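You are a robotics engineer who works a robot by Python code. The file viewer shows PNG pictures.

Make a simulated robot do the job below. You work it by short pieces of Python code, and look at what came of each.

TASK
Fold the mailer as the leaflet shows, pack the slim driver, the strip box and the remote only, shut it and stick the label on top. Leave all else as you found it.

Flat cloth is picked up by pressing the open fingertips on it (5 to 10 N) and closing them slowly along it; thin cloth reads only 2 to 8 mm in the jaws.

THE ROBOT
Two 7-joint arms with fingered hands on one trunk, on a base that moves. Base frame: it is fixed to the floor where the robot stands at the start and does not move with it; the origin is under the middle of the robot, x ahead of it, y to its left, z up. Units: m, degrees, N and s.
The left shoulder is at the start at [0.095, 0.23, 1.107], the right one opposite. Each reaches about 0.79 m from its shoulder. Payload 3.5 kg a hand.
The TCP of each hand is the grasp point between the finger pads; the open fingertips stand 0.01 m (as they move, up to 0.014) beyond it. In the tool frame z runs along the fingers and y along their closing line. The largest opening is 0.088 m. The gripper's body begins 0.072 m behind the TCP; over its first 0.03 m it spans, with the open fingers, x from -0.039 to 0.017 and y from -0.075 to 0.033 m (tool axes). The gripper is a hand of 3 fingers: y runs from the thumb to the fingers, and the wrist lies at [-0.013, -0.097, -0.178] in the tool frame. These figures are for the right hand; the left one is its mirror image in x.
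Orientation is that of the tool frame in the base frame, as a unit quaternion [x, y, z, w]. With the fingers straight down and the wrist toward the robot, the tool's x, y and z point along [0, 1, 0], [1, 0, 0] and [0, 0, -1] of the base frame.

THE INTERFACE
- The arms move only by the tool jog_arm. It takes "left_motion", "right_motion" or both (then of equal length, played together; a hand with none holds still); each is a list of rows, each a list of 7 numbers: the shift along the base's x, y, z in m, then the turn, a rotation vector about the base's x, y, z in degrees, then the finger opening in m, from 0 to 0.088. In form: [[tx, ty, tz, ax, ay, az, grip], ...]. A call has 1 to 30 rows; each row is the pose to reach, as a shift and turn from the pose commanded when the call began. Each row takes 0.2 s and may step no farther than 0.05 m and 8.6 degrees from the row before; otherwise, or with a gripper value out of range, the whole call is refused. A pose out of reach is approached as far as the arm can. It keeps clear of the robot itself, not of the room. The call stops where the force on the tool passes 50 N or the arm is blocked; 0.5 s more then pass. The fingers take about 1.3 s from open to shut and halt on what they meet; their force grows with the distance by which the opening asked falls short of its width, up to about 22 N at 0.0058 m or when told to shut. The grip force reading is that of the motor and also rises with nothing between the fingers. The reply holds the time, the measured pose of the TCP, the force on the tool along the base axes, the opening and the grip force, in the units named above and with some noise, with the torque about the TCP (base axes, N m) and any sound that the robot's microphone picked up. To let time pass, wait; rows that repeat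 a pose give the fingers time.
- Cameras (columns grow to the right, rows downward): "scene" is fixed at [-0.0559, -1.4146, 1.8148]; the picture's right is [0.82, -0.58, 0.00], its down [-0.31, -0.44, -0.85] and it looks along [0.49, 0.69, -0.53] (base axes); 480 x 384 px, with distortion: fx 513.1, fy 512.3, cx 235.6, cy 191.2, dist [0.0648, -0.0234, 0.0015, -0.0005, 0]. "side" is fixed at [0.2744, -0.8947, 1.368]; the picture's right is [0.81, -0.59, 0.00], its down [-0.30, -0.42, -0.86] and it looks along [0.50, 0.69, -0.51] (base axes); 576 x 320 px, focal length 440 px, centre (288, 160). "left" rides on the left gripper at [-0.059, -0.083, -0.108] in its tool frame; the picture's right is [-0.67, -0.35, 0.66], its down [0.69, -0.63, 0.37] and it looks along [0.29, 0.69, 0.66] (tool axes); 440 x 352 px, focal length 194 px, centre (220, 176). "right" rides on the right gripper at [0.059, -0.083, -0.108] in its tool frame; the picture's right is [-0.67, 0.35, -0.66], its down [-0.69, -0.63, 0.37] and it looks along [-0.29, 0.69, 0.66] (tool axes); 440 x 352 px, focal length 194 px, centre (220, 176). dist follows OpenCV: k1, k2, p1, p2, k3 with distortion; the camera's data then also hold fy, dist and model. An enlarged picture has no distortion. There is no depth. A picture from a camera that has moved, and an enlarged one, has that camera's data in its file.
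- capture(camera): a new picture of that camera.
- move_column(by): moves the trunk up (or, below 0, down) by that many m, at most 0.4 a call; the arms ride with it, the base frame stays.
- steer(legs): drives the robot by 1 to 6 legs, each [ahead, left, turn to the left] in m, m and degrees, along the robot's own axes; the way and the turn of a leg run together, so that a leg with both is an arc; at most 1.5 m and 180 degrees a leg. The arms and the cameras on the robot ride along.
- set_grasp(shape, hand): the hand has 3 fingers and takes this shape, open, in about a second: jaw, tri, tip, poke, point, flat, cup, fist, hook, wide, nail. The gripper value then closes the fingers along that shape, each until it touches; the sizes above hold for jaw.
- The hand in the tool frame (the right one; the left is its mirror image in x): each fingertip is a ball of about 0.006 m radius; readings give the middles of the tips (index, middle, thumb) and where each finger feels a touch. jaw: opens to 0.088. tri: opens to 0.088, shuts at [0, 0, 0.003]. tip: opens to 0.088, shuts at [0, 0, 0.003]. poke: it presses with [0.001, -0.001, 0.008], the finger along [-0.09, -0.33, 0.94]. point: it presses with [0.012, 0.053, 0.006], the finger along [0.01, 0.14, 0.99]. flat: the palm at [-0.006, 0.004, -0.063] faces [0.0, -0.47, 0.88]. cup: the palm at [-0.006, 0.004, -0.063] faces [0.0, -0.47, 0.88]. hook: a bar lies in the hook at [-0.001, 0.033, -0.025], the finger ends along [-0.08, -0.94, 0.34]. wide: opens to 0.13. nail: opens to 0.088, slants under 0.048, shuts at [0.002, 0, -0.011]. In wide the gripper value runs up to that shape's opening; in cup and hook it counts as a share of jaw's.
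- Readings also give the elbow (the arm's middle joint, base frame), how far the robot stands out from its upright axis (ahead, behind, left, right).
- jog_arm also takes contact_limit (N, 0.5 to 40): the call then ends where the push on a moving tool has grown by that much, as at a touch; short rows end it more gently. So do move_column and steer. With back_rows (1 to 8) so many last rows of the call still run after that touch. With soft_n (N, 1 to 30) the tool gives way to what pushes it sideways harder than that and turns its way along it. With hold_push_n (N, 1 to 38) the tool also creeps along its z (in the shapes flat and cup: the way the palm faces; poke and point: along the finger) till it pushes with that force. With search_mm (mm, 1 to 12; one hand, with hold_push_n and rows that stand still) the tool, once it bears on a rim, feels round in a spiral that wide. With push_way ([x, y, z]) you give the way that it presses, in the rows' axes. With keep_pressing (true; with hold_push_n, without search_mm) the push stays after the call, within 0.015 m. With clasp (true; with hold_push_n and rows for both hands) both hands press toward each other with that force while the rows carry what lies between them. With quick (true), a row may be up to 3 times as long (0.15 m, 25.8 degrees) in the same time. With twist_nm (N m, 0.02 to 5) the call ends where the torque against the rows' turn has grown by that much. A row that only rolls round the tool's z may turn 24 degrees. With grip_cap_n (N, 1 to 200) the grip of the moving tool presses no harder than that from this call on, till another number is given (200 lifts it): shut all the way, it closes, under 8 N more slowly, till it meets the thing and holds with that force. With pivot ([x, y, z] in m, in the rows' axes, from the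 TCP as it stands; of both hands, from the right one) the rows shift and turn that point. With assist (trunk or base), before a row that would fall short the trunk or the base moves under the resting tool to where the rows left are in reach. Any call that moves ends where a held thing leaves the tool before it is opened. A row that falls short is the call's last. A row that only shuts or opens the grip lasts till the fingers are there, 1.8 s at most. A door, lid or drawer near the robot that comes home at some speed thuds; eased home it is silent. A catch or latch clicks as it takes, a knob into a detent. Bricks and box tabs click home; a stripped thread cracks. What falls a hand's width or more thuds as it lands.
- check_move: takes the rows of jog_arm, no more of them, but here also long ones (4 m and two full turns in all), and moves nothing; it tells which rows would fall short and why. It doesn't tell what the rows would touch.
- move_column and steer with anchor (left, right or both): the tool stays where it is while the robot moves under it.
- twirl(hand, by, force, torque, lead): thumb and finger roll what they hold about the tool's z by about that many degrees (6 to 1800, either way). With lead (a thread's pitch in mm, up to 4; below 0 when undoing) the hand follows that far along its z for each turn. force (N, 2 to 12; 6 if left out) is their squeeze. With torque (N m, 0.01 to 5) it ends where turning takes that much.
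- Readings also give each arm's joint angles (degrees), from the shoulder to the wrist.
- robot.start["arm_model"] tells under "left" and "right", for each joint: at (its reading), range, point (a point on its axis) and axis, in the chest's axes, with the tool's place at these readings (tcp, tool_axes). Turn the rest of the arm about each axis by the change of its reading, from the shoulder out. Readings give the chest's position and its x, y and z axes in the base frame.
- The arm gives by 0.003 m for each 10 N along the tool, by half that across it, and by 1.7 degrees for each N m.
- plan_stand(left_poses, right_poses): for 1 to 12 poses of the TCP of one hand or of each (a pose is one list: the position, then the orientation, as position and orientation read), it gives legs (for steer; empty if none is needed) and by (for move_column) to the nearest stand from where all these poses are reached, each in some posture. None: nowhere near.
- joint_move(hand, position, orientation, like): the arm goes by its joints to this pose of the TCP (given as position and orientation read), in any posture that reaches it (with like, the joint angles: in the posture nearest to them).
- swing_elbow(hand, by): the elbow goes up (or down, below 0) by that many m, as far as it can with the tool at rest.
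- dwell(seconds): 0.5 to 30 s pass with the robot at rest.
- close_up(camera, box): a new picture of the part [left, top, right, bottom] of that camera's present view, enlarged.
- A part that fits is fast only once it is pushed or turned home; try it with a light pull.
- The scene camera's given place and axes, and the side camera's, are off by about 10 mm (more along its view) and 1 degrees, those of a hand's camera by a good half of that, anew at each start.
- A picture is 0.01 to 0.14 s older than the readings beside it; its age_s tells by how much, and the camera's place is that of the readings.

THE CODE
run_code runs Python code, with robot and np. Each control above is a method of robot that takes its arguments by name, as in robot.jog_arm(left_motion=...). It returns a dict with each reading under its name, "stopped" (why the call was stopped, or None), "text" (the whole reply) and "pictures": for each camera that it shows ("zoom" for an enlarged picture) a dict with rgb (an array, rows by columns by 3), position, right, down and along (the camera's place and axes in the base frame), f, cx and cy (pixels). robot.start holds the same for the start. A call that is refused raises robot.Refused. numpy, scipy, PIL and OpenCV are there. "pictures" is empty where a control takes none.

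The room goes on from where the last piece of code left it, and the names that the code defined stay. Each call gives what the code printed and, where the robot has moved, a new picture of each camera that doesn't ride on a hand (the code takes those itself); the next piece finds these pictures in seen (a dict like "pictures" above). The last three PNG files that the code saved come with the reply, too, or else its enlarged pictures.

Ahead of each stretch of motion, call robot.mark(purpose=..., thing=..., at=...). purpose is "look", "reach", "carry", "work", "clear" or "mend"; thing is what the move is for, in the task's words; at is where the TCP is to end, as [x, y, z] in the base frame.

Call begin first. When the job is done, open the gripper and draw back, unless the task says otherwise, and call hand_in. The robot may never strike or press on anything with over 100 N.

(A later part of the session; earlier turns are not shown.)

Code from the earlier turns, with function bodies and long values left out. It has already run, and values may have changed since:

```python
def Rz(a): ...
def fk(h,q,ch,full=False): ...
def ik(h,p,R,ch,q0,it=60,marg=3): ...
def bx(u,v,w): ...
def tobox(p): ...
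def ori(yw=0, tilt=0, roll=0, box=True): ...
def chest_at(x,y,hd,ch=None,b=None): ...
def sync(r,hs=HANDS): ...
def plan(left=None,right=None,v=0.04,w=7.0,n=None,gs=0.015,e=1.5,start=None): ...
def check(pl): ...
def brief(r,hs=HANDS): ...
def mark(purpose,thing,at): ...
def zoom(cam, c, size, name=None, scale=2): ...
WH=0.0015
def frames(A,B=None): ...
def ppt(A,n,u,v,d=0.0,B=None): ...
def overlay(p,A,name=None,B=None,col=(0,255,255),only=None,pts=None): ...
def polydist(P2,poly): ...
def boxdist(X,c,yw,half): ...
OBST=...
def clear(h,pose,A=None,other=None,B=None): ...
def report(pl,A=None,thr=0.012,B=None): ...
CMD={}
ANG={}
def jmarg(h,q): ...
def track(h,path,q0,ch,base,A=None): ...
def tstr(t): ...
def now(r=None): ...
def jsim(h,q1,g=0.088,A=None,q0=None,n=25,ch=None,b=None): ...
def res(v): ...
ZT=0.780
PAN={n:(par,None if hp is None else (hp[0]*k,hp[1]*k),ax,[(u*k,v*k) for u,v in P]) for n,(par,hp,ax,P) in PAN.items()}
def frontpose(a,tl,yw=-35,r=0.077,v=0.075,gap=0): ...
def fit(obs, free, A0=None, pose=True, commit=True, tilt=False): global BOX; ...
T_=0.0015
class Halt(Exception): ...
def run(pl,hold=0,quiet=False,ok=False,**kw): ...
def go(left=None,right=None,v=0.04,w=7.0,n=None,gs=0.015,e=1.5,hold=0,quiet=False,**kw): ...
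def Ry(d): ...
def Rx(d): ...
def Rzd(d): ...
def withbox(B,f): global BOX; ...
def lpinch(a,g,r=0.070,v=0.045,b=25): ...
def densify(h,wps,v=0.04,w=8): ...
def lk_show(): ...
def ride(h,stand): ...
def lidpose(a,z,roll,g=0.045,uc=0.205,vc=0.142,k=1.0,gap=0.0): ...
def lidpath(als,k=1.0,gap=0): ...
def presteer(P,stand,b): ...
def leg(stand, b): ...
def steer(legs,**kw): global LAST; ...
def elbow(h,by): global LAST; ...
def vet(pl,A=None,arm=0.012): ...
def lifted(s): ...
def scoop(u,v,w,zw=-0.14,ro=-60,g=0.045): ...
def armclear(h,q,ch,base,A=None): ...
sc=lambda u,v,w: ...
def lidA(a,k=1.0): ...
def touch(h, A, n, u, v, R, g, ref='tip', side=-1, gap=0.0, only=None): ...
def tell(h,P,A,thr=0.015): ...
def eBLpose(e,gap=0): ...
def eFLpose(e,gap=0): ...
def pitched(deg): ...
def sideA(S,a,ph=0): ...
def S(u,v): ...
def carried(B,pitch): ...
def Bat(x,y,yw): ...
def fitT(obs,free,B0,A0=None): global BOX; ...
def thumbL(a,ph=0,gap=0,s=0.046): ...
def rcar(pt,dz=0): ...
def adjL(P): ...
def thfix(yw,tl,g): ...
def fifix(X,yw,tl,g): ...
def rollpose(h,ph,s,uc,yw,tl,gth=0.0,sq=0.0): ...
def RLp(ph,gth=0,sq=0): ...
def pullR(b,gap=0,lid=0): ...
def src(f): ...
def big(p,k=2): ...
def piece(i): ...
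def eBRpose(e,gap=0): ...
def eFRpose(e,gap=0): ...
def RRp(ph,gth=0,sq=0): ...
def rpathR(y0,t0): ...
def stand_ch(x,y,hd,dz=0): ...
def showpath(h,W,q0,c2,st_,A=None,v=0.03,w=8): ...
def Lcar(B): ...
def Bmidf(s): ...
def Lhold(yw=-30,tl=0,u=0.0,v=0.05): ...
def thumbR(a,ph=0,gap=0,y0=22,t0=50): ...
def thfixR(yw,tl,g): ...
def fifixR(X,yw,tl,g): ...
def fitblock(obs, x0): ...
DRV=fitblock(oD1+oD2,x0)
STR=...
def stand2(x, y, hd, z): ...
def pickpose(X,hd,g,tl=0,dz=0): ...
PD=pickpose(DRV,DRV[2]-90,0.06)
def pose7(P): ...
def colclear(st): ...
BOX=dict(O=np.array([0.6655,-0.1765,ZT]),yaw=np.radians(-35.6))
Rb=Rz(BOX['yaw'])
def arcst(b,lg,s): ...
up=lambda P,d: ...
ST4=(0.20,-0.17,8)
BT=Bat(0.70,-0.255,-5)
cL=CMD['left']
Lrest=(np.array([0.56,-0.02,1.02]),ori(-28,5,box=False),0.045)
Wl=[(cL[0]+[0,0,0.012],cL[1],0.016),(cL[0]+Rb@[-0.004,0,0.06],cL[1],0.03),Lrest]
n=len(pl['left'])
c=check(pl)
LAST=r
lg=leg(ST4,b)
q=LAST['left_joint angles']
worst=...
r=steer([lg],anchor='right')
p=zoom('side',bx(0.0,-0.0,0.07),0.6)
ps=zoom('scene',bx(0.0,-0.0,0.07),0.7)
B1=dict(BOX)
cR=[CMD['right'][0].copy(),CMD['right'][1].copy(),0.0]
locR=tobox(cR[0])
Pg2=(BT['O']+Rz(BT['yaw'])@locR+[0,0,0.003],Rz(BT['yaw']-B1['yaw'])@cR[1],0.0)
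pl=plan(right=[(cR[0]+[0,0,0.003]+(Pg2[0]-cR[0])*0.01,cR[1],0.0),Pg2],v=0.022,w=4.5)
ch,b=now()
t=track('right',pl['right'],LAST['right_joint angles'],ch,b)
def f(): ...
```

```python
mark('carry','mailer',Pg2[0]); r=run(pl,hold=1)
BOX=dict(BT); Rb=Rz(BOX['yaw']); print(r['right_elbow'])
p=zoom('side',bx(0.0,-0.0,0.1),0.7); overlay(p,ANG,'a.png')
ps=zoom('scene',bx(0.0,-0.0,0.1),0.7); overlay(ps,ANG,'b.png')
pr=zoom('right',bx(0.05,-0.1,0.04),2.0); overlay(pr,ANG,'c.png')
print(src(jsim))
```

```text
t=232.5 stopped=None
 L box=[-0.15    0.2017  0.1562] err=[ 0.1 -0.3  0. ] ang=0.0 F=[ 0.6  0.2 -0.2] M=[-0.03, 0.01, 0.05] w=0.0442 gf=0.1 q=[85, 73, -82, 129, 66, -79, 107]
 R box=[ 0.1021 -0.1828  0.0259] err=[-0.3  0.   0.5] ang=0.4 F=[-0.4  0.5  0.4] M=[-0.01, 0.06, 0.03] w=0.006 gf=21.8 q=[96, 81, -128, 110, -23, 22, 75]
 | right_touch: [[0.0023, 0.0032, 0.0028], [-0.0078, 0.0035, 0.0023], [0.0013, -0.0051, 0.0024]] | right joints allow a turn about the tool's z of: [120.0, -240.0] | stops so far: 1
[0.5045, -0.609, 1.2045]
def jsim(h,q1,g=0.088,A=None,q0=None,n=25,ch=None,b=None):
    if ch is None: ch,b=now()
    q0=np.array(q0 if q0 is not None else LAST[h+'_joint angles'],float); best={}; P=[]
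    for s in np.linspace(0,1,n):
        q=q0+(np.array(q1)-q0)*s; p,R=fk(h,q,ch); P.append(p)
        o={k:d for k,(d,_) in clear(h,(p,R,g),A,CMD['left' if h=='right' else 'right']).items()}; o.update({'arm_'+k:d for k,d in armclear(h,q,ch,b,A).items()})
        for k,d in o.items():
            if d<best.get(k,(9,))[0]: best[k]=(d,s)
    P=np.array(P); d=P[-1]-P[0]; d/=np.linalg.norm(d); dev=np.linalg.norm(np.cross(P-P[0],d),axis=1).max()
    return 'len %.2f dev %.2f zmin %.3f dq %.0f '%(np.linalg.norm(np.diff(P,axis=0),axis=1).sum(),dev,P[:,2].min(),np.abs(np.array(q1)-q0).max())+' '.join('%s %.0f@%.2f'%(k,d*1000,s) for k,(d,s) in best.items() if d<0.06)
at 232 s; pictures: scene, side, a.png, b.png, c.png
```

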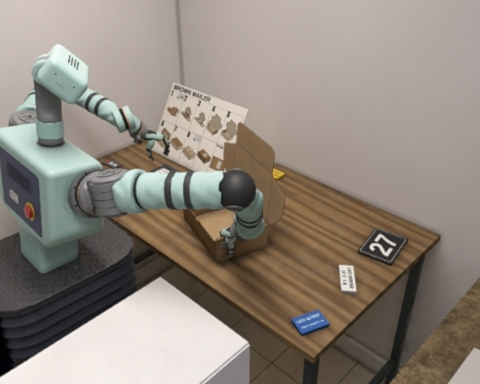

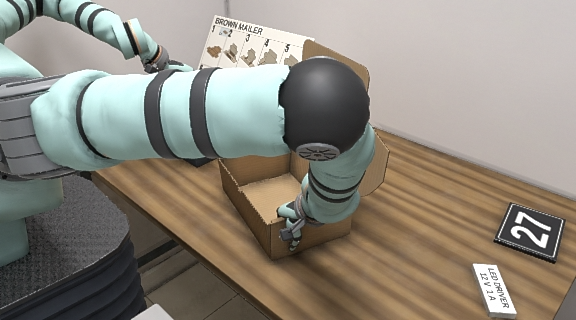

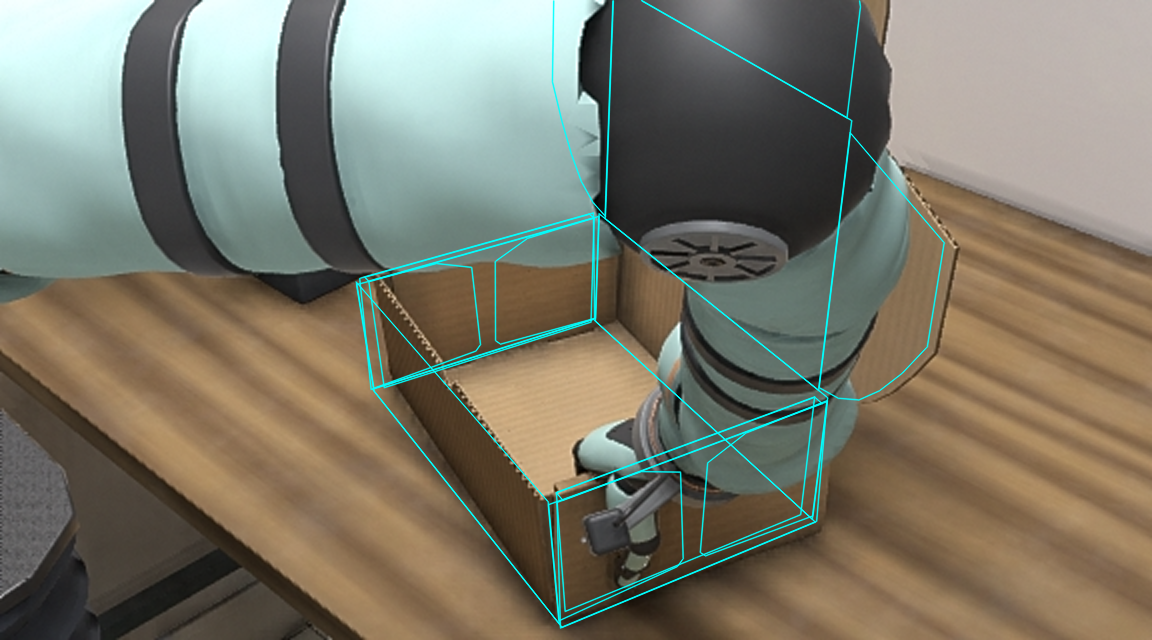

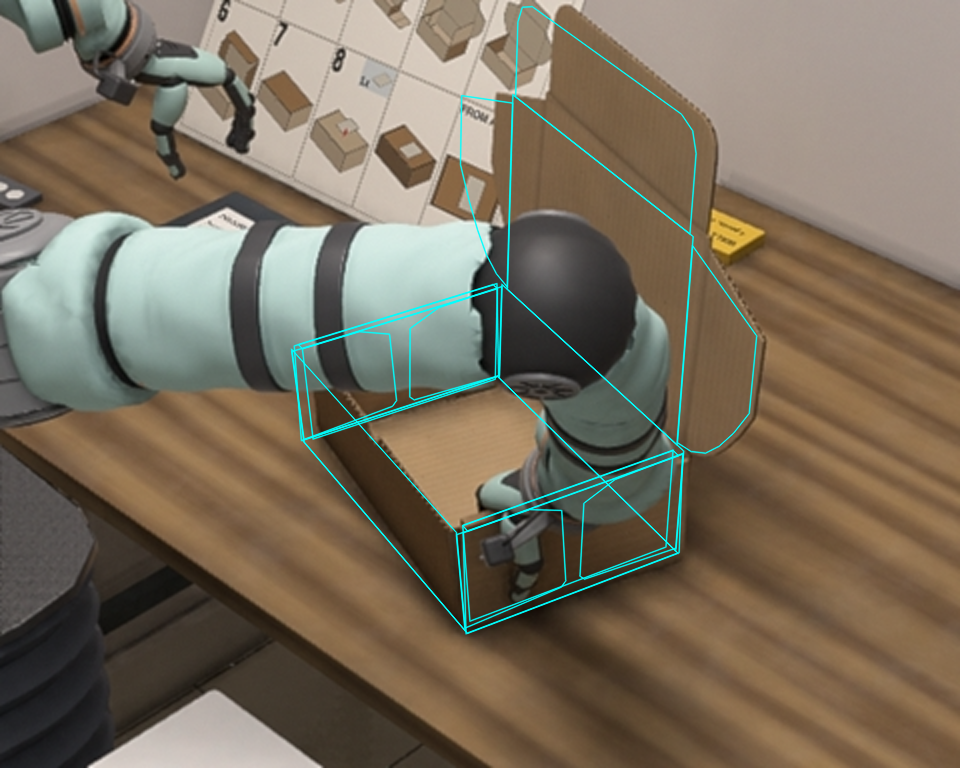

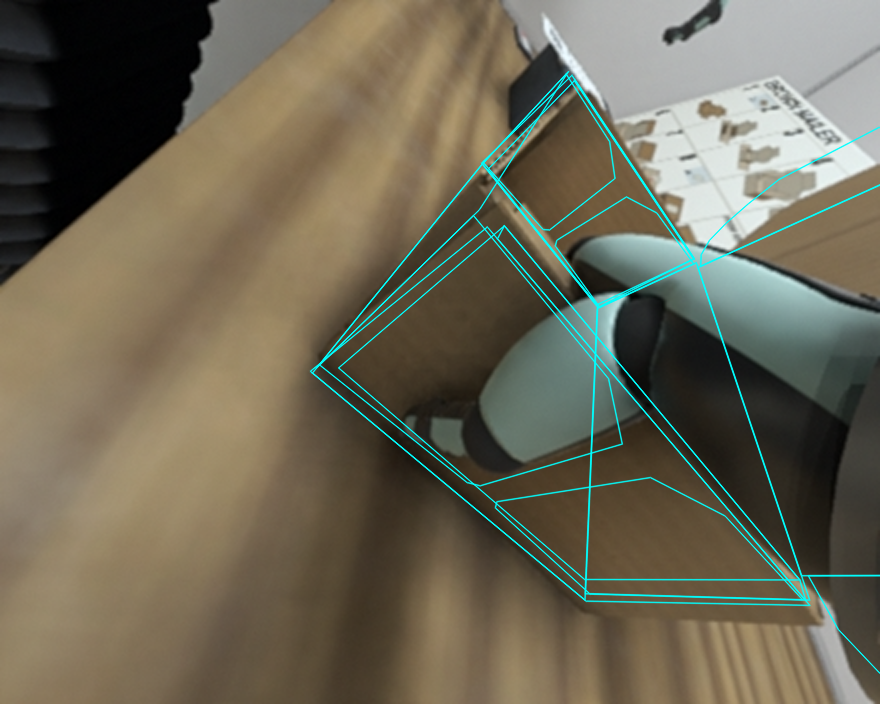

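```python
g_=np.array(LAST['right_position']); BOX=dict(O=g_-Rzd(-8.5)@locR,yaw=np.radians(-8.5)); BOX['O'][2]=ZT; Rb=Rz(BOX['yaw']); print(BOX)
cR=CMD['right']; ch,b=now()
Lift=(cR[0]+Rb@[-0.01,-0.02,0.095],cR[1],0.06)
pl=plan(right=[(cR[0]+[0,0,0.006],cR[1],0.022),(cR[0]+[0,0,0.05],cR[1],0.042),Lift],v=0.035,gs=0.014); vet(pl)
qL=track('right',pl['right'],LAST['right_joint angles'],ch,b)['Q'][-1]
PDp=up(PD,0.06)
for q0 in ([56,78,-61,63,76,-62,83],[75,80,-90,63,90,-50,83],[90,80,-115,63,105,-40,83]):
    q1,ep,er=ik('right',PDp[0],PDp[1],ch,q0); print(np.round(q1),round(ep,4),jsim('right',q1,0.06,ANG,q0=qL))
```

```text
{'O': array([ 0.7071, -0.2588,  0.78  ]), 'yaw': np.float64(-0.14835298641951802)}
right 6 rows: eFR 1mm(th,row0), oR -2mm(th,row0), sR 0mm(palm,row0), iR -1mm(ix,row0)
right err 0.000 jm 4 jump 8 mailer 48 q0 [95, 80, -127, 109, -23, 23, 74] qN [122, 92, -143, 117, -36, 34, 85]
every row is in reach
[ 60.  71. -61.  57.  75. -63.  80.] 0.0001 len 0.57 dev 0.19 zmin 0.852 dq 110 front 34@0.00 back 53@0.17 eFR 29@0.00 eBR 50@0.12 lid -9@0.21 dR -18@0.54 tuck 11@0.29 oR 28@0.00 sR 25@0.00 iR 25@0.00 arm_mailer 9@0.38
[ 75.  73. -92.  58.  85. -52.  82.] 0.0 len 0.49 dev 0.14 zmin 0.852 dq 120 front 34@0.00 back 44@0.21 eFR 29@0.00 eBR 42@0.12 lid -9@0.25 dR -15@0.29 tuck 36@0.29 oR 28@0.00 sR 25@0.00 iR 25@0.00 arm_mailer 10@0.38
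[  89.   71. -119.   57.   95.  -41.   82.] 0.0 len 0.44 dev 0.10 zmin 0.852 dq 130 front 34@0.00 back 31@0.25 eFR 29@0.00 eBR 32@0.17 lid 2@0.25 dR -14@0.29 tuck 58@0.29 oR 28@0.00 sR 25@0.00 iR 25@0.00 arm_mailer 19@0.38
at 232 s; pictures: scene, side
```

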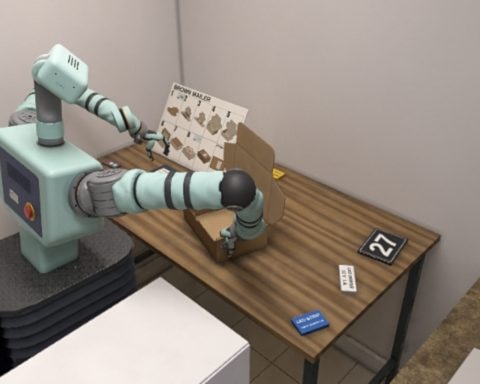

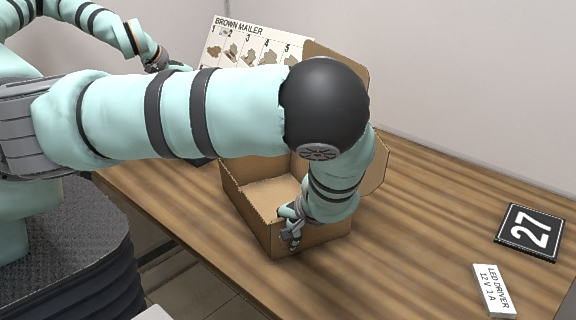

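```python
qD,_,_=ik('right',PDp[0],PDp[1],ch,[80,73,-100,58,88,-48,82])
cands=[]
for bulge,bz in [(0.10,0.0),(0.13,0.02)]:
  for lead in (0.7,1.0,1.4):
    W=[]
    for s in np.linspace(0,1,9)[1:]:
        q=qL+(qD-qL)*s; q[4]=qL[4]+(qD[4]-qL[4])*s**lead
        p_,R_=fk('right',q,ch)
        # keep the joint-like turn, but take the hand along a clear curve
        e=Lift[0]+(PDp[0]-Lift[0])*s+np.array([-0.75,-0.65,0])*bulge*0.5*4*s*(1-s)*(1.25-0.5*s)+[0,0,0.03*4*s*(1-s)]
        W.append((e,R_,0.06))
    W[-1]=PDp
    pl2=plan(right=[(cR[0]+[0,0,0.006],cR[1],0.022),(cR[0]+[0,0,0.05],cR[1],0.042),Lift]+W,v=0.04,w=8,gs=0.014)
    t=track('right',pl2['right'],LAST['right_joint angles'],ch,b,ANG); c=check(pl2) if len(pl2['right'])<=30 else 'long'
    print(bulge,lead,len(pl2['right']),tstr(t),'|',c[:110]); report({'right':pl2['right'][5:]},ANG,thr=0.03); cands.append(pl2)
```

```text
0.1 0.7 22 err 0.000 jm 3 jump 29 mailer 48 q0 [95, 80, -127, 109, -23, 23, 74] qN [97, 66, -140, 57, 106, -32, 80] | every row is in reach
right fingertips at the last pose, as now bent (base frame): [[0.876, -0.664, 0.849], [0
right 17 rows: oR 27mm(mi,row0), sR 27mm(mi,row0), iR 27mm(mi,row0)
0.1 1.0 22 err 0.000 jm 3 jump 26 mailer 48 q0 [95, 80, -127, 109, -23, 23, 74] qN [87, 71, -116, 57, 93, -42, 83] | every row is in reach
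right fingertips at the last pose, as now bent (base frame): [[0.876, -0.664, 0.849], [0
right 17 rows: oR 29mm(ix,row0), sR 29mm(ix,row0)
0.1 1.4 23 err 0.000 jm 3 jump 49 mailer 48 q0 [95, 80, -127, 109, -23, 23, 74] qN [76, 73, -93, 58, 85, -51, 82] | every row is in reach
right fingertips at the last pose, as now bent (base frame): [[0.876, -0.664, 0.849], [0
right 18 rows: oR 29mm(ix,row0), sR 29mm(ix,row0)
0.13 0.7 22 err 0.000 jm 3 jump 21 mailer 48 q0 [95, 80, -127, 109, -23, 23, 74] qN [90, 70, -123, 57, 96, -40, 82] | every row is in reach
right fingertips at the last pose, as now bent (base frame): [[0.876, -0.664, 0.849], [0
right 17 rows: oR 27mm(mi,row0), sR 27mm(mi,row0), iR 27mm(mi,row0)
0.13 1.0 22 err 0.000 jm 3 jump 21 mailer 48 q0 [95, 80, -127, 109, -23, 23, 74] qN [86, 72, -113, 58, 92, -44, 83] | every row is in reach
right fingertips at the last pose, as now bent (base frame): [[0.876, -0.664, 0.849], [0
right 17 rows: oR 30mm(ix,row0), sR 30mm(ix,row0)
0.13 1.4 23 err 0.000 jm 3 jump 32 mailer 48 q0 [95, 80, -127, 109, -23, 23, 74] qN [81, 73, -102, 58, 88, -48, 83] | every row is in reach
right fingertips at the last pose, as now bent (base frame): [[0.876, -0.664, 0.849], [0
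right 18 rows:
at 232 s; pictures: scene, side
```

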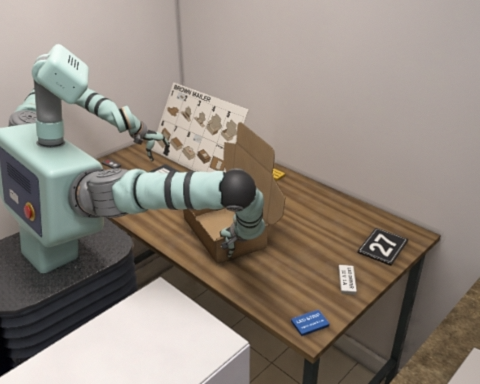

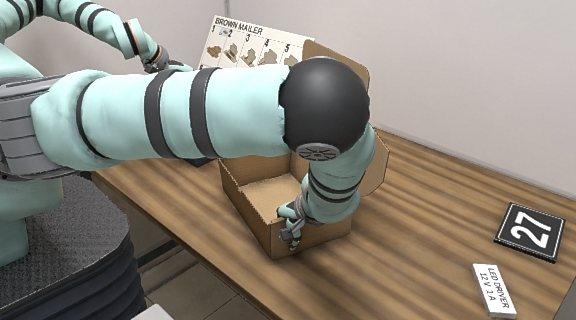

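```python
pl2=cands[4]
mark('reach','slim driver',PD[0]); r=run(pl2)
print(r['right_elbow'],r['right_position'],PDp[0])
def blockpts(x): return np.array([[x[0],x[1],ZT]+Rzd(x[2])@[su*x[3]/2,sv*x[4]/2,t*x[5]] for su in(1,-1) for sv in(1,-1) for t in(1,0)])
pr=zoom('right',[DRV[0],DRV[1],ZT],0.22); overlay(pr,ANG,'a.png',only=['base'],pts=blockpts(DRV))
p=zoom('side',bx(0.0,-0.0,0.1),0.7); overlay(p,ANG,'b.png')
ps=zoom('scene',bx(0.0,-0.0,0.1),0.7); overlay(ps,ANG,'c.png')
```

```text
t=237.4 stopped=None
 L box=[-0.0963  0.3291  0.1558] err=[ 0.6  0.2 -0.4] ang=0.1 F=[ 0.5 -1.   0.1] M=[-0.02, -0.02, 0.02] w=0.0442 gf=0.1 q=[86, 73, -82, 129, 66, -79, 107]
 R box=[ 0.2192 -0.3765  0.0706] err=[-0.7 -2.7 -0.9] ang=0.4 F=[ 0.2 -0.1  0. ] M=[0.0, 0.0, 0.01] w=0.0591 gf=0.0 q=[90, 72, -120, 60, 94, -41, 84]
 | right joints allow a turn about the tool's z of: [40.0, -20.0] | stops so far: 1
[0.5339, -0.5833, 1.177] [0.8683, -0.6635, 0.8506] [ 0.869  -0.6608  0.8515]
at 237 s; pictures: scene, side, a.png, b.png, c.png
```

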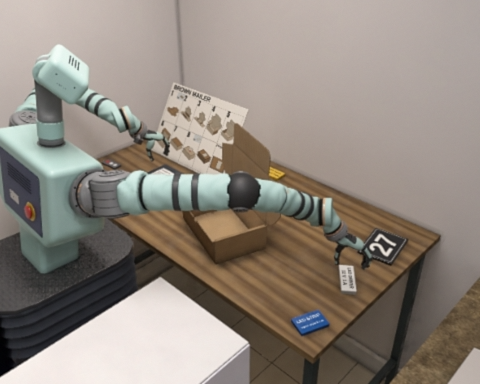

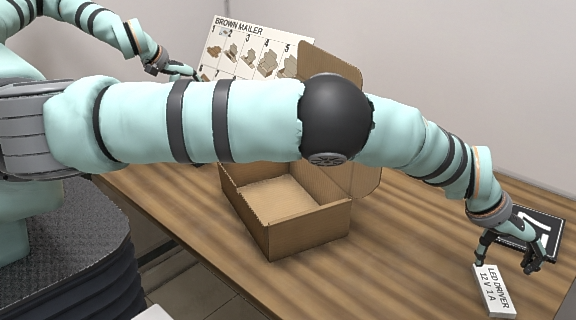

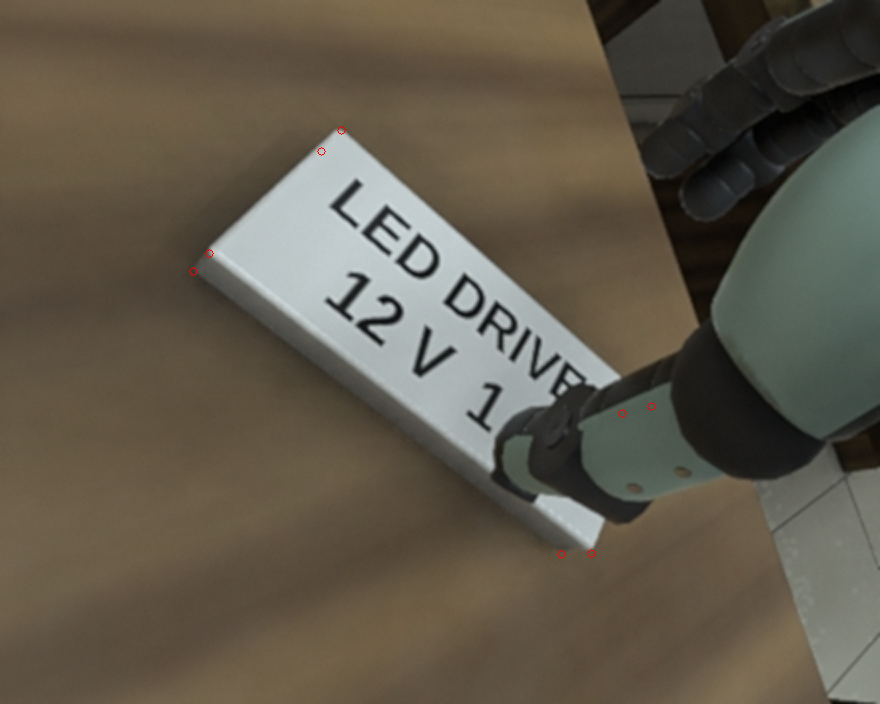

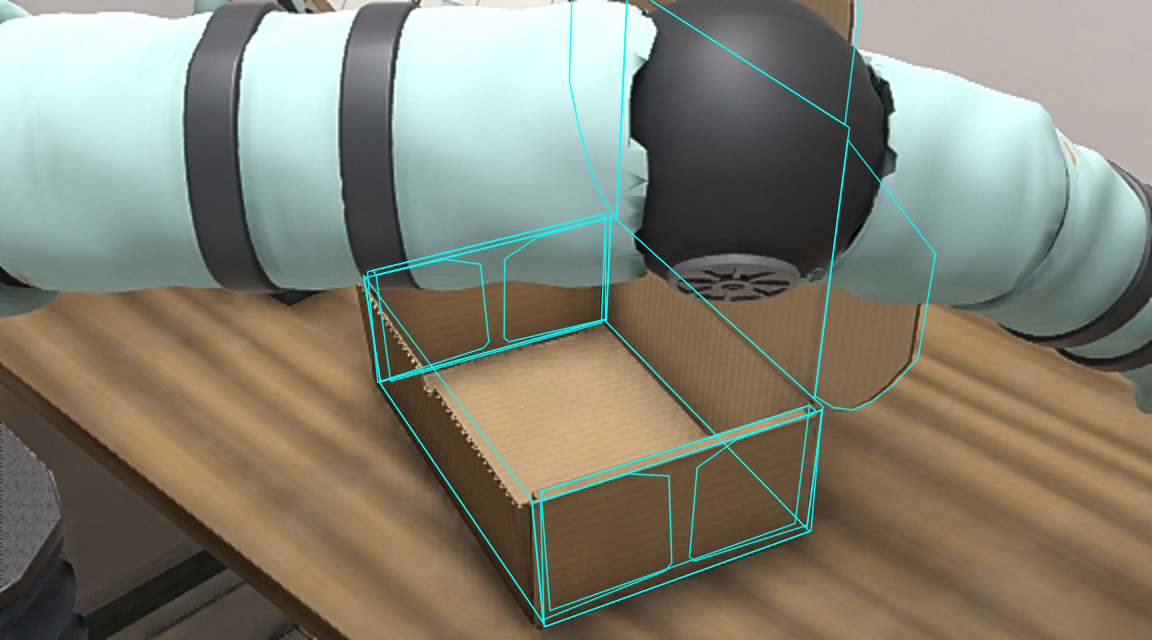

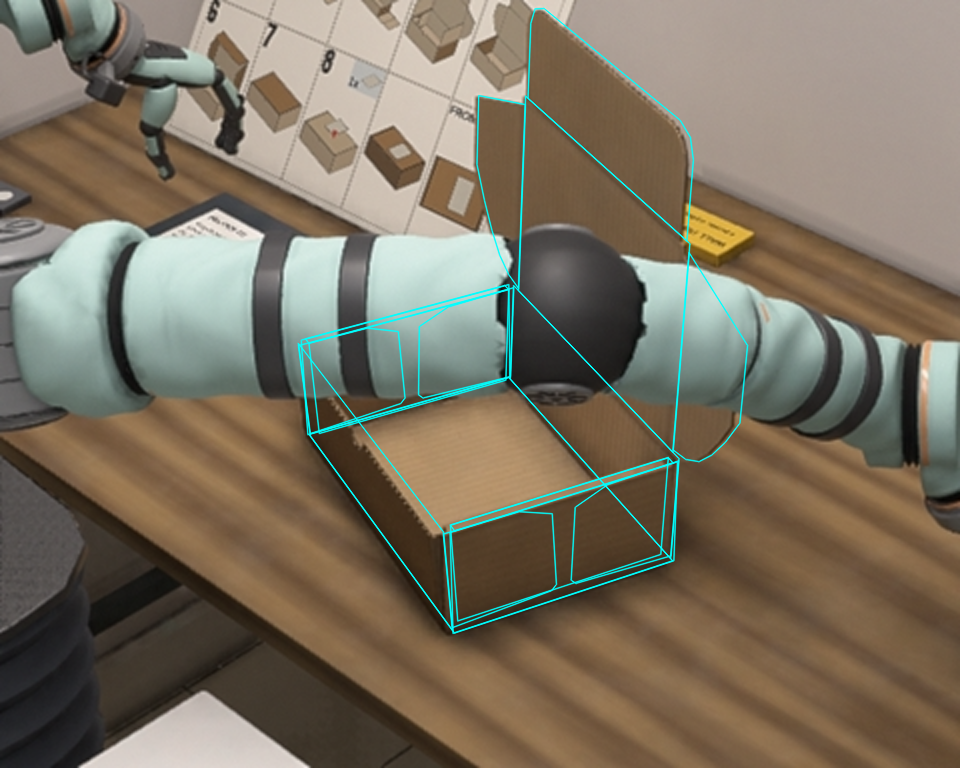

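```python
p=zoom('side',bx(-0.01,-0.01,0.045),0.42,'a.png')
ps=zoom('scene',bx(-0.01,-0.01,0.045),0.34,'b.png')
pl_=zoom('left',bx(0,0.0,0.04),2.0,'c.png')
```

```text
at 237 s; pictures: a.png, b.png, c.png
```

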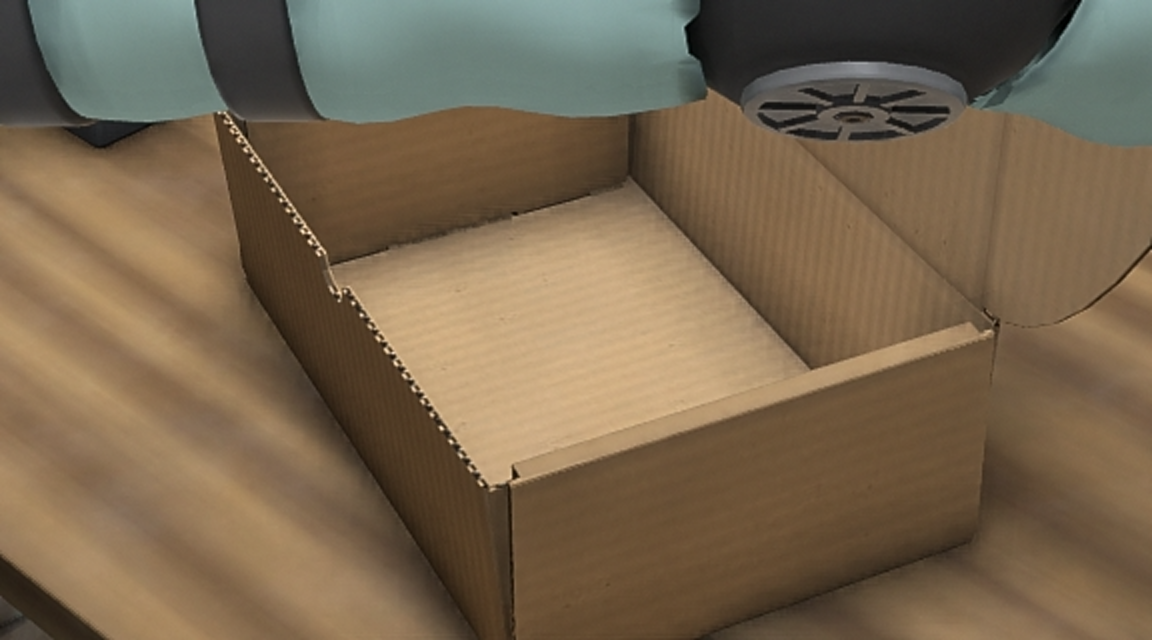

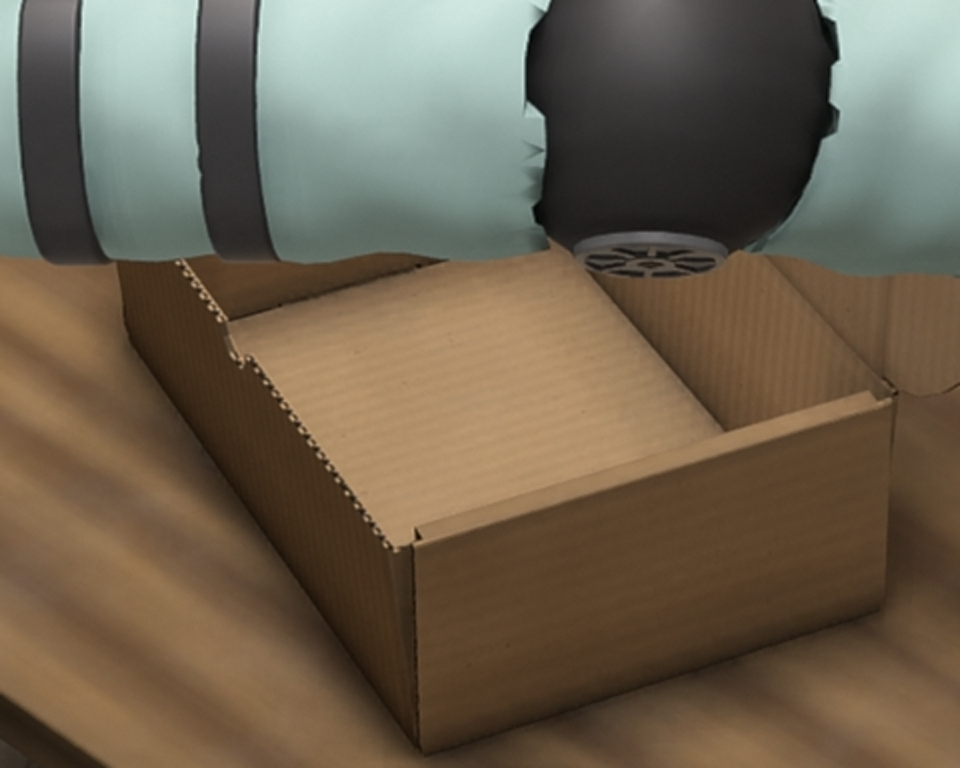

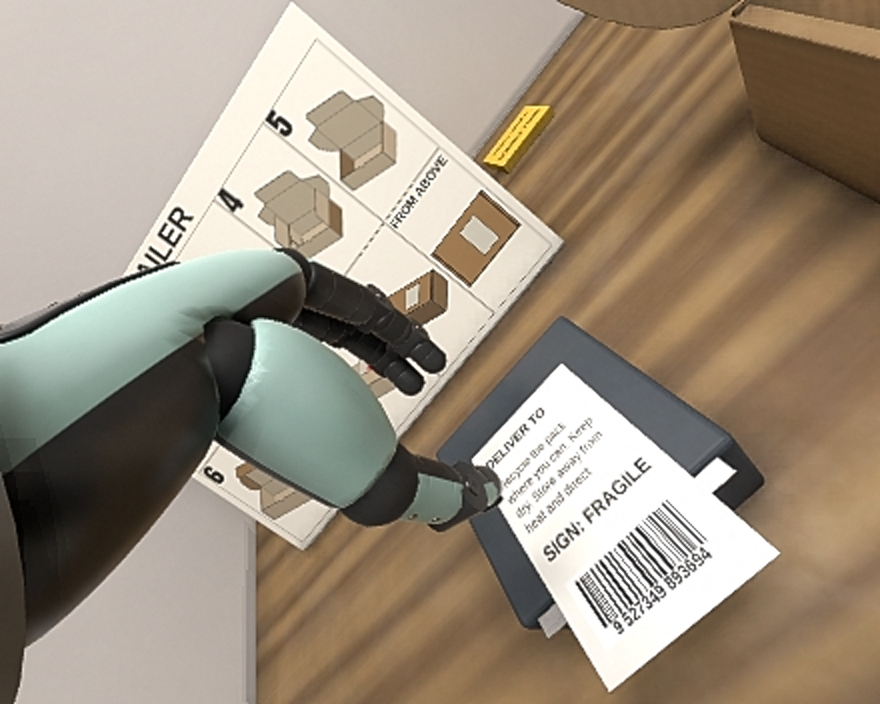

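```python
obs=[(ps,'oR',-0.0885,-0.1325,-T_,(424,754)),(ps,'oR',0.0885,-0.1325,-T_,(881,610)),(ps,'oR',-0.0885,-0.2225,-T_,(416,548)),(ps,'oR',0.0885,-0.2225,-T_,(893,403)),(ps,'front',-0.176,-0.131,0,(393,550)),(ps,'front',-0.086,0.133,-T_,(128,340)),(ps,'back',0.176,-0.131,0,(895,392)),
(p,'oR',0.0885,-0.1325,-T_,(973,541)),(p,'oR',-0.0885,-0.2225,-T_,(511,486)),(p,'oR',0.0885,-0.2225,-T_,(994,335)),(p,'front',-0.176,-0.131,0,(489,488)),(p,'front',-0.086,0.133,-T_,(245,279)),(p,'back',0.176,-0.131,0,(997,320))]
fit(obs,['front','back']); Rb=Rz(BOX['yaw'])
PD=pickpose(DRV,DRV[2]-90,0.06,dz=0.001); PD=(PD[0]+(CMD['right'][0]-np.array(LAST['right_position']))*[0.6,0.6,0],PD[1],0.06)
print({k:(round(d*1000,1),str(n)) for k,(d,n) in clear('right',PD,ANG).items() if d<0.03})
mark('reach','slim driver',PD[0])
r=go(right=[PD],v=0.018,hold=0)
r=go(right=[(PD[0],PD[1],0.03)],n=1,grip_cap_n=12)
print(r['right_position'],r['right_fingertips'])
pr=zoom('right',[DRV[0],DRV[1],ZT],0.22,'a.png')
pD1=zoom('side',[0.87,-0.66,0.8],0.25,'b.png')
```

```text
O [ 0.7038 -0.2577  0.78  ] yaw -9.2 {'front': np.float64(85.4), 'back': np.float64(86.8)} tilt  res mm [1.9 1.4 0.8 0.5 2.  0.8 0.4 1.1 0.3 0.6 1.6 1.4 1.2]
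{'table': (np.float64(3.5), 'mi')}
t=239.2 stopped=None
 L box=[-0.0963  0.3276  0.1554] err=[ 1.   0.3 -0.8] ang=0.1 F=[ 0.2 -0.3  0.6] M=[-0.01, -0.01, 0.02] w=0.0442 gf=0.1 q=[86, 73, -82, 129, 66, -79, 107]
 R box=[ 0.2279 -0.3707  0.0133] err=[ 0.3 -0.9  0.8] ang=0.2 F=[-0.8 -0.1 -0.2] M=[0.02, -0.01, -0.02] w=0.0591 gf=0.1 q=[82, 66, -119, 52, 92, -36, 85]
 | right joints allow a turn about the tool's z of: [40.0, -10.0] | stops so far: 1
t=240.5 stopped=None
 L box=[-0.0963  0.3275  0.1554] err=[ 1.   0.2 -0.8] ang=0.1 F=[ 0.7 -0.2 -0.6] M=[0.0, -0.01, 0.0] w=0.0442 gf=0.1 q=[86, 73, -82, 129, 66, -79, 107]
 R box=[ 0.2279 -0.3706  0.013 ] err=[ 0.3 -0.8  0.5] ang=0.2 F=[0.1 0.1 0.3] M=[0.02, 0.03, 0.0] w=0.0374 gf=11.4 q=[82, 66, -119, 52, 92, -36, 85]
 | left_mean force: [0.03, 0.1, 0.04] | right_mean force: [0.02, -0.24, -0.17] | right_touch: [[0.005, 0.0212, 0.0027], [-0.0092, 0.0214, 0.0032], [-0.0002, -0.0212, 0.0023]] | right joints allow a turn about the tool's z of: [40.0, -10.0] | stops so far: 1
[0.8697, -0.6599, 0.793] [[0.0053, 0.0239, 0.0035], [-0.0088, 0.0247, 0.0034], [-0.0004, -0.0245, 0.0016]]
at 240 s; pictures: scene, side, a.png, b.png
```

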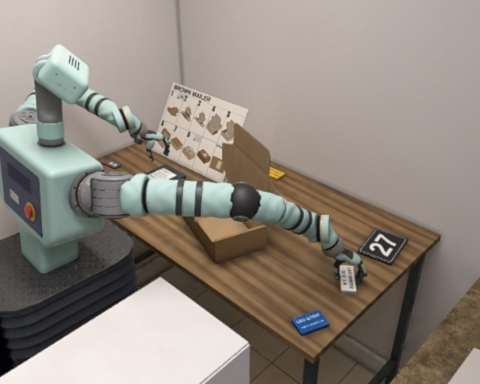

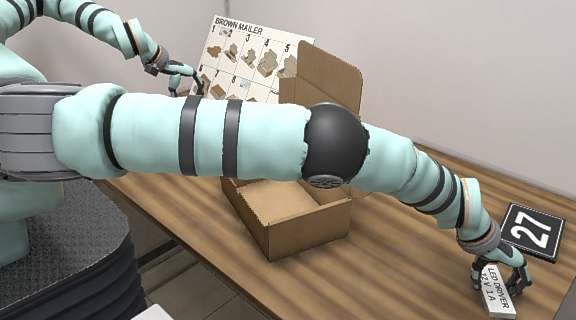

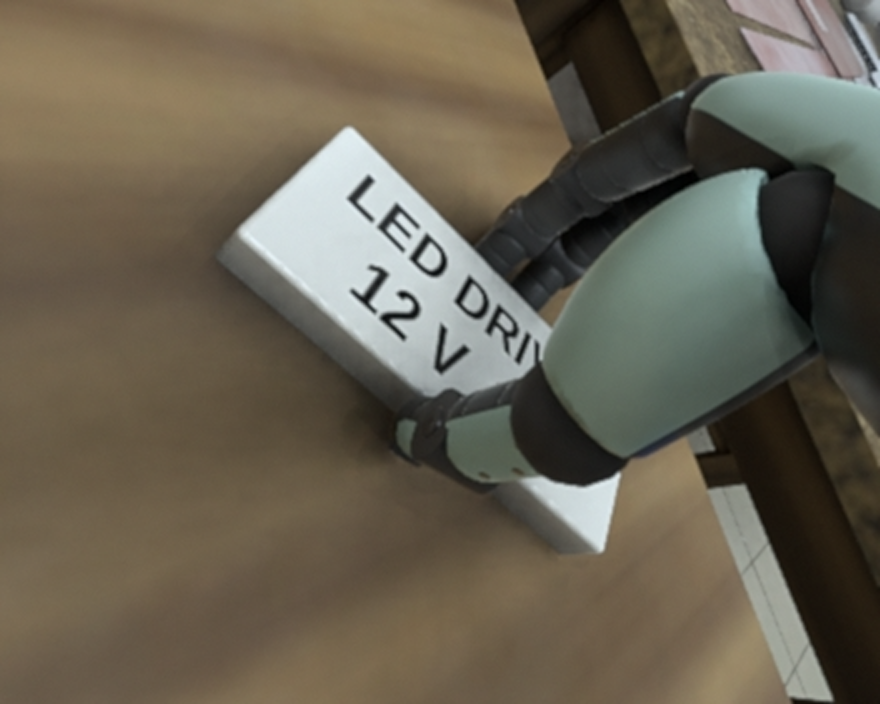

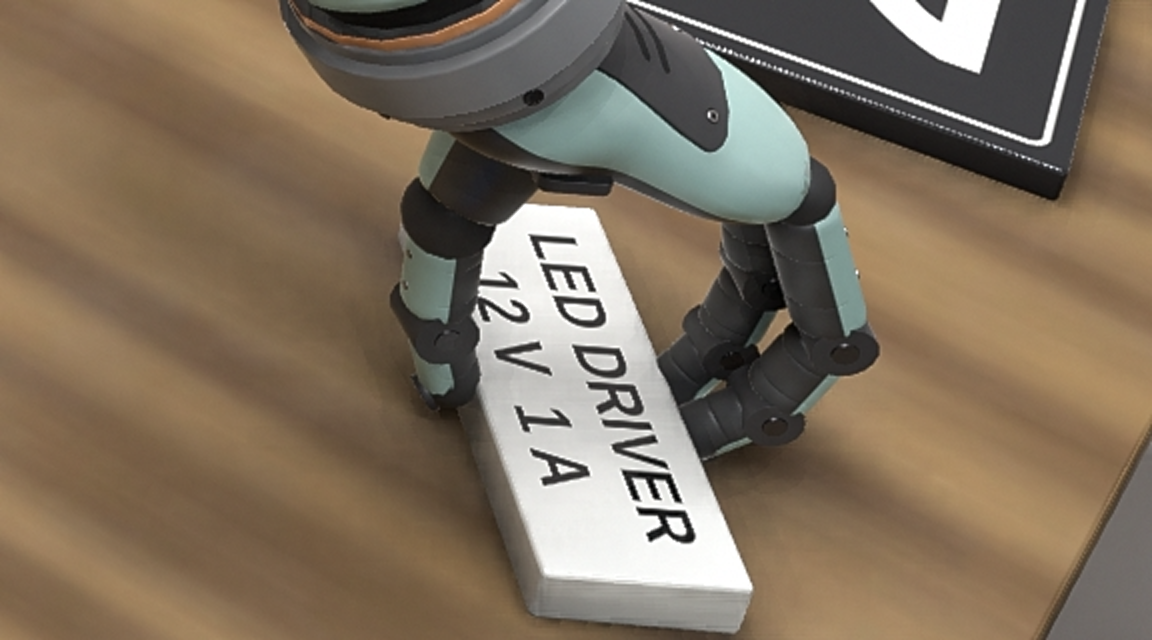

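```python
def itemclear(P,dims,zoff,A=None,others=()):
    # held block, long side along the tool's x, bottom zoff beyond the TCP
    L,W_,H=dims; X=np.array([[a*L/2,c*W_/2,zoff-t*H] for a in np.linspace(-1,1,9) for c in(-1,0,1) for t in(0,1)])@P[1].T+P[0]; o={}
    for k,(R,t) in frames(A or ANG).items():
        Y=(X-t)@R; o[k]=(np.hypot(polydist(Y[:,:2],PAN[k][3]),Y[:,2]-WH)-0.0015).min()
    for k in('printer','label','wallL'): o[k]=boxdist(X,*OBST[k]).min()
    for i,x in enumerate(others): o['item%d'%i]=boxdist(X,np.array([x[0],x[1],ZT+0.003+x[5]/2]),x[2],np.array(x[3:6])/2).min()
    return o
def itemrep(path,dims,zoff,others=(),thr=0.03):
    best={}
    for i,P in enumerate(path):
        for k,d in itemclear(P,dims,zoff,others=others).items():
            if d<best.get(k,(9,))[0]: best[k]=(d,i)
    print('item:',{k:(round(d*1000),i) for k,(d,i) in best.items() if d<thr})
g=0.03; c0=CMD['right']
PlD=(bx(0.026,0.035,0.0175),ori(0,0),g)
W=[(c0[0]+[0,0,0.02],c0[1],g),(c0[0]+Rb@[-0.02,0.005,0.06],c0[1],g),(bx(0.06,-0.32,0.11),ori(-20,0),g),(bx(-0.005,-0.2,0.128),ori(-10,0),g),(bx(-0.002,-0.05,0.128),ori(-2,0),g),(bx(0.018,0.025,0.105),ori(0,0),g),(bx(0.026,0.035,0.05),ori(0,0),g),PlD]
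pl=plan(right=W,v=0.038); vet(pl); itemrep(pl['right'],DRV[3:],0.013)
mark('carry','slim driver',PlD[0]); r=run(pl,hold=1)
print(r['right_mean force'] if 'right_mean force' in r else '',r['right_elbow'])
pr=zoom('right',bx(0.03,0.03,0.0),2.0); overlay(pr,ANG,'a.png')
p=zoom('side',bx(-0.01,-0.01,0.045),0.42,'b.png')
```

```text
right 19 rows: table 8mm(mi,row18), base 5mm(mi,row18)
right err 0.000 jm 8 jump 13 mailer 39 q0 [84, 67, -118, 54, 93, -37, 84] qN [97, 43, -114, 104, 64, -74, 144]
every row is in reach
item: {'base': (1, 18), 'eFR': (27, 12), 'oR': (24, 10), 'sR': (24, 11), 'iR': (24, 11)}
t=245.4 stopped=None
 L box=[-0.0977  0.3298  0.1554] err=[ 0.   2.7 -0.8] ang=0.0 F=[ 0.2  0.4 -0.5] M=[-0.01, -0.01, -0.05] w=0.0442 gf=0.1 q=[85, 73, -82, 129, 65, -78, 107]
 R box=[0.0244 0.0359 0.0188] err=[-1.4  1.1  1.3] ang=0.1 F=[ 0.5  0.3 -0.6] M=[-0.05, 0.01, -0.01] w=0.0362 gf=12.2 q=[95, 43, -112, 104, 64, -76, 143]
 | right_touch: [[0.0048, 0.0209, 0.0023], [-0.0087, 0.0207, 0.0028], [-0.0003, -0.021, 0.0012]] | right joints allow a turn about the tool's z of: [70.0, -360.0] | stops so far: 1
 [0.6023, -0.4431, 1.1578]
at 245 s; pictures: scene, side, a.png, b.png
```

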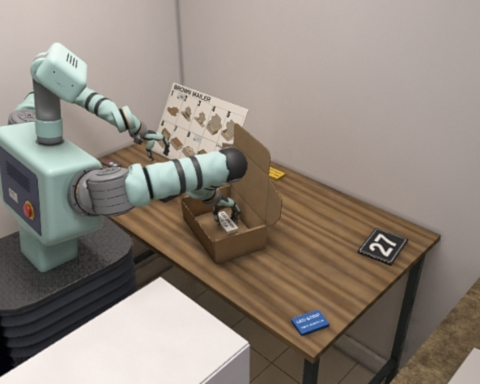

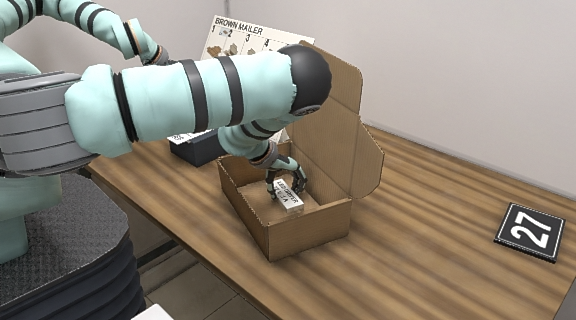

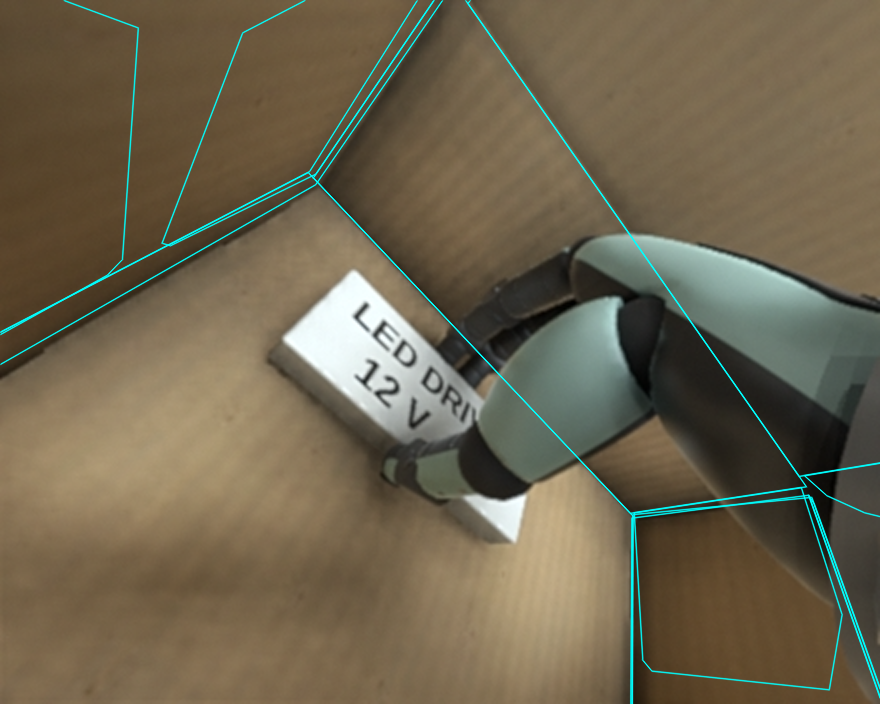

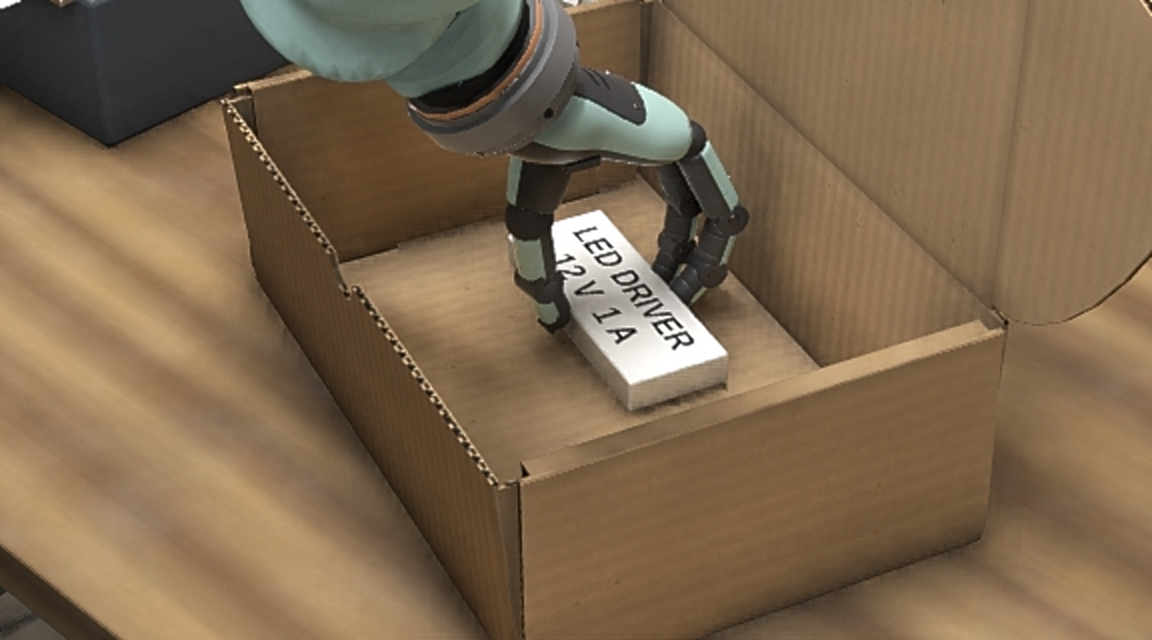

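```python
c0=CMD['right']; pd_=c0[0]+[0,0,-0.0028]
r=go(right=[(pd_,c0[1],0.03),(pd_,c0[1],0.051)],n=2,e=1.0); print(r['right_width'])
DRVb=np.r_[np.array(r['right_position'])[:2],np.degrees(BOX['yaw'])+90,DRV[3:]]
PS2=pickpose(STR,STR[2]-90,0.074,dz=0.0); g=0.051
W=[(pd_+Rb@[-0.001,0,0.035],c0[1],g),(bx(0.015,0.022,0.105),ori(-2,0),g),(bx(-0.005,-0.06,0.128),ori(-15,0),0.058),(bx(-0.005,-0.22,0.128),ori(-48,0),0.066),(PS2[0]+[0,0.035,0.085],ori(STR[2]-84,0,box=False),0.074),up(PS2,0.05)]
pl=plan(right=W,v=0.042,w=8); vet(pl)
mark('reach','strip box',PS2[0]); r=run(pl)
print(r['right_elbow'],r['right_position'],PS2[0])
pr=zoom('right',[STR[0],STR[1],ZT],0.22); overlay(pr,ANG,'a.png',only=['base'],pts=blockpts(STR))
p=zoom('side',bx(-0.01,-0.01,0.045),0.42,'b.png')
```

```text
t=246.5 stopped=None
 L box=[-0.0978  0.3299  0.1554] err=[-0.1  2.8 -0.8] ang=0.0 F=[ 0.   0.  -0.6] M=[-0.01, 0.03, -0.03] w=0.0442 gf=0.0 q=[85, 73, -82, 129, 65, -78, 107]
 R box=[0.0252 0.0349 0.0155] err=[-0.8  0.   0.8] ang=0.1 F=[-0.2 -0.3 -0.3] M=[-0.02, -0.02, -0.01] w=0.0505 gf=0.1 q=[94, 43, -112, 104, 64, -76, 143]
 | right joints allow a turn about the tool's z of: [70.0, -360.0] | stops so far: 1
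0.0505
right 16 rows: back 12mm(mi,row0)
right err 0.000 jm 5 jump 8 mailer 54 q0 [97, 45, -111, 106, 66, -77, 142] qN [95, 90, -129, 89, 97, -78, 156]
every row is in reach
t=250.8 stopped=None
 L box=[-0.0969  0.3271  0.1558] err=[ 0.4 -0.1 -0.4] ang=0.1 F=[ 0.6 -0.3  0.5] M=[0.03, -0.03, 0.03] w=0.0442 gf=0.2 q=[85, 73, -82, 129, 66, -78, 107]
 R box=[ 0.0375 -0.4642  0.0628] err=[-0.5  0.2  1.3] ang=0.1 F=[-0.5  0.6  0.6] M=[0.01, 0.01, 0.01] w=0.0747 gf=0.1 q=[93, 93, -124, 91, 97, -81, 158]
 | right joints allow a turn about the tool's z of: [40.0, -80.0] | stops so far: 1
[0.452, -0.6447, 1.2116] [0.6668, -0.722, 0.8428] [ 0.6673 -0.7222  0.7915]
at 251 s; pictures: scene, side, a.png, b.png
```

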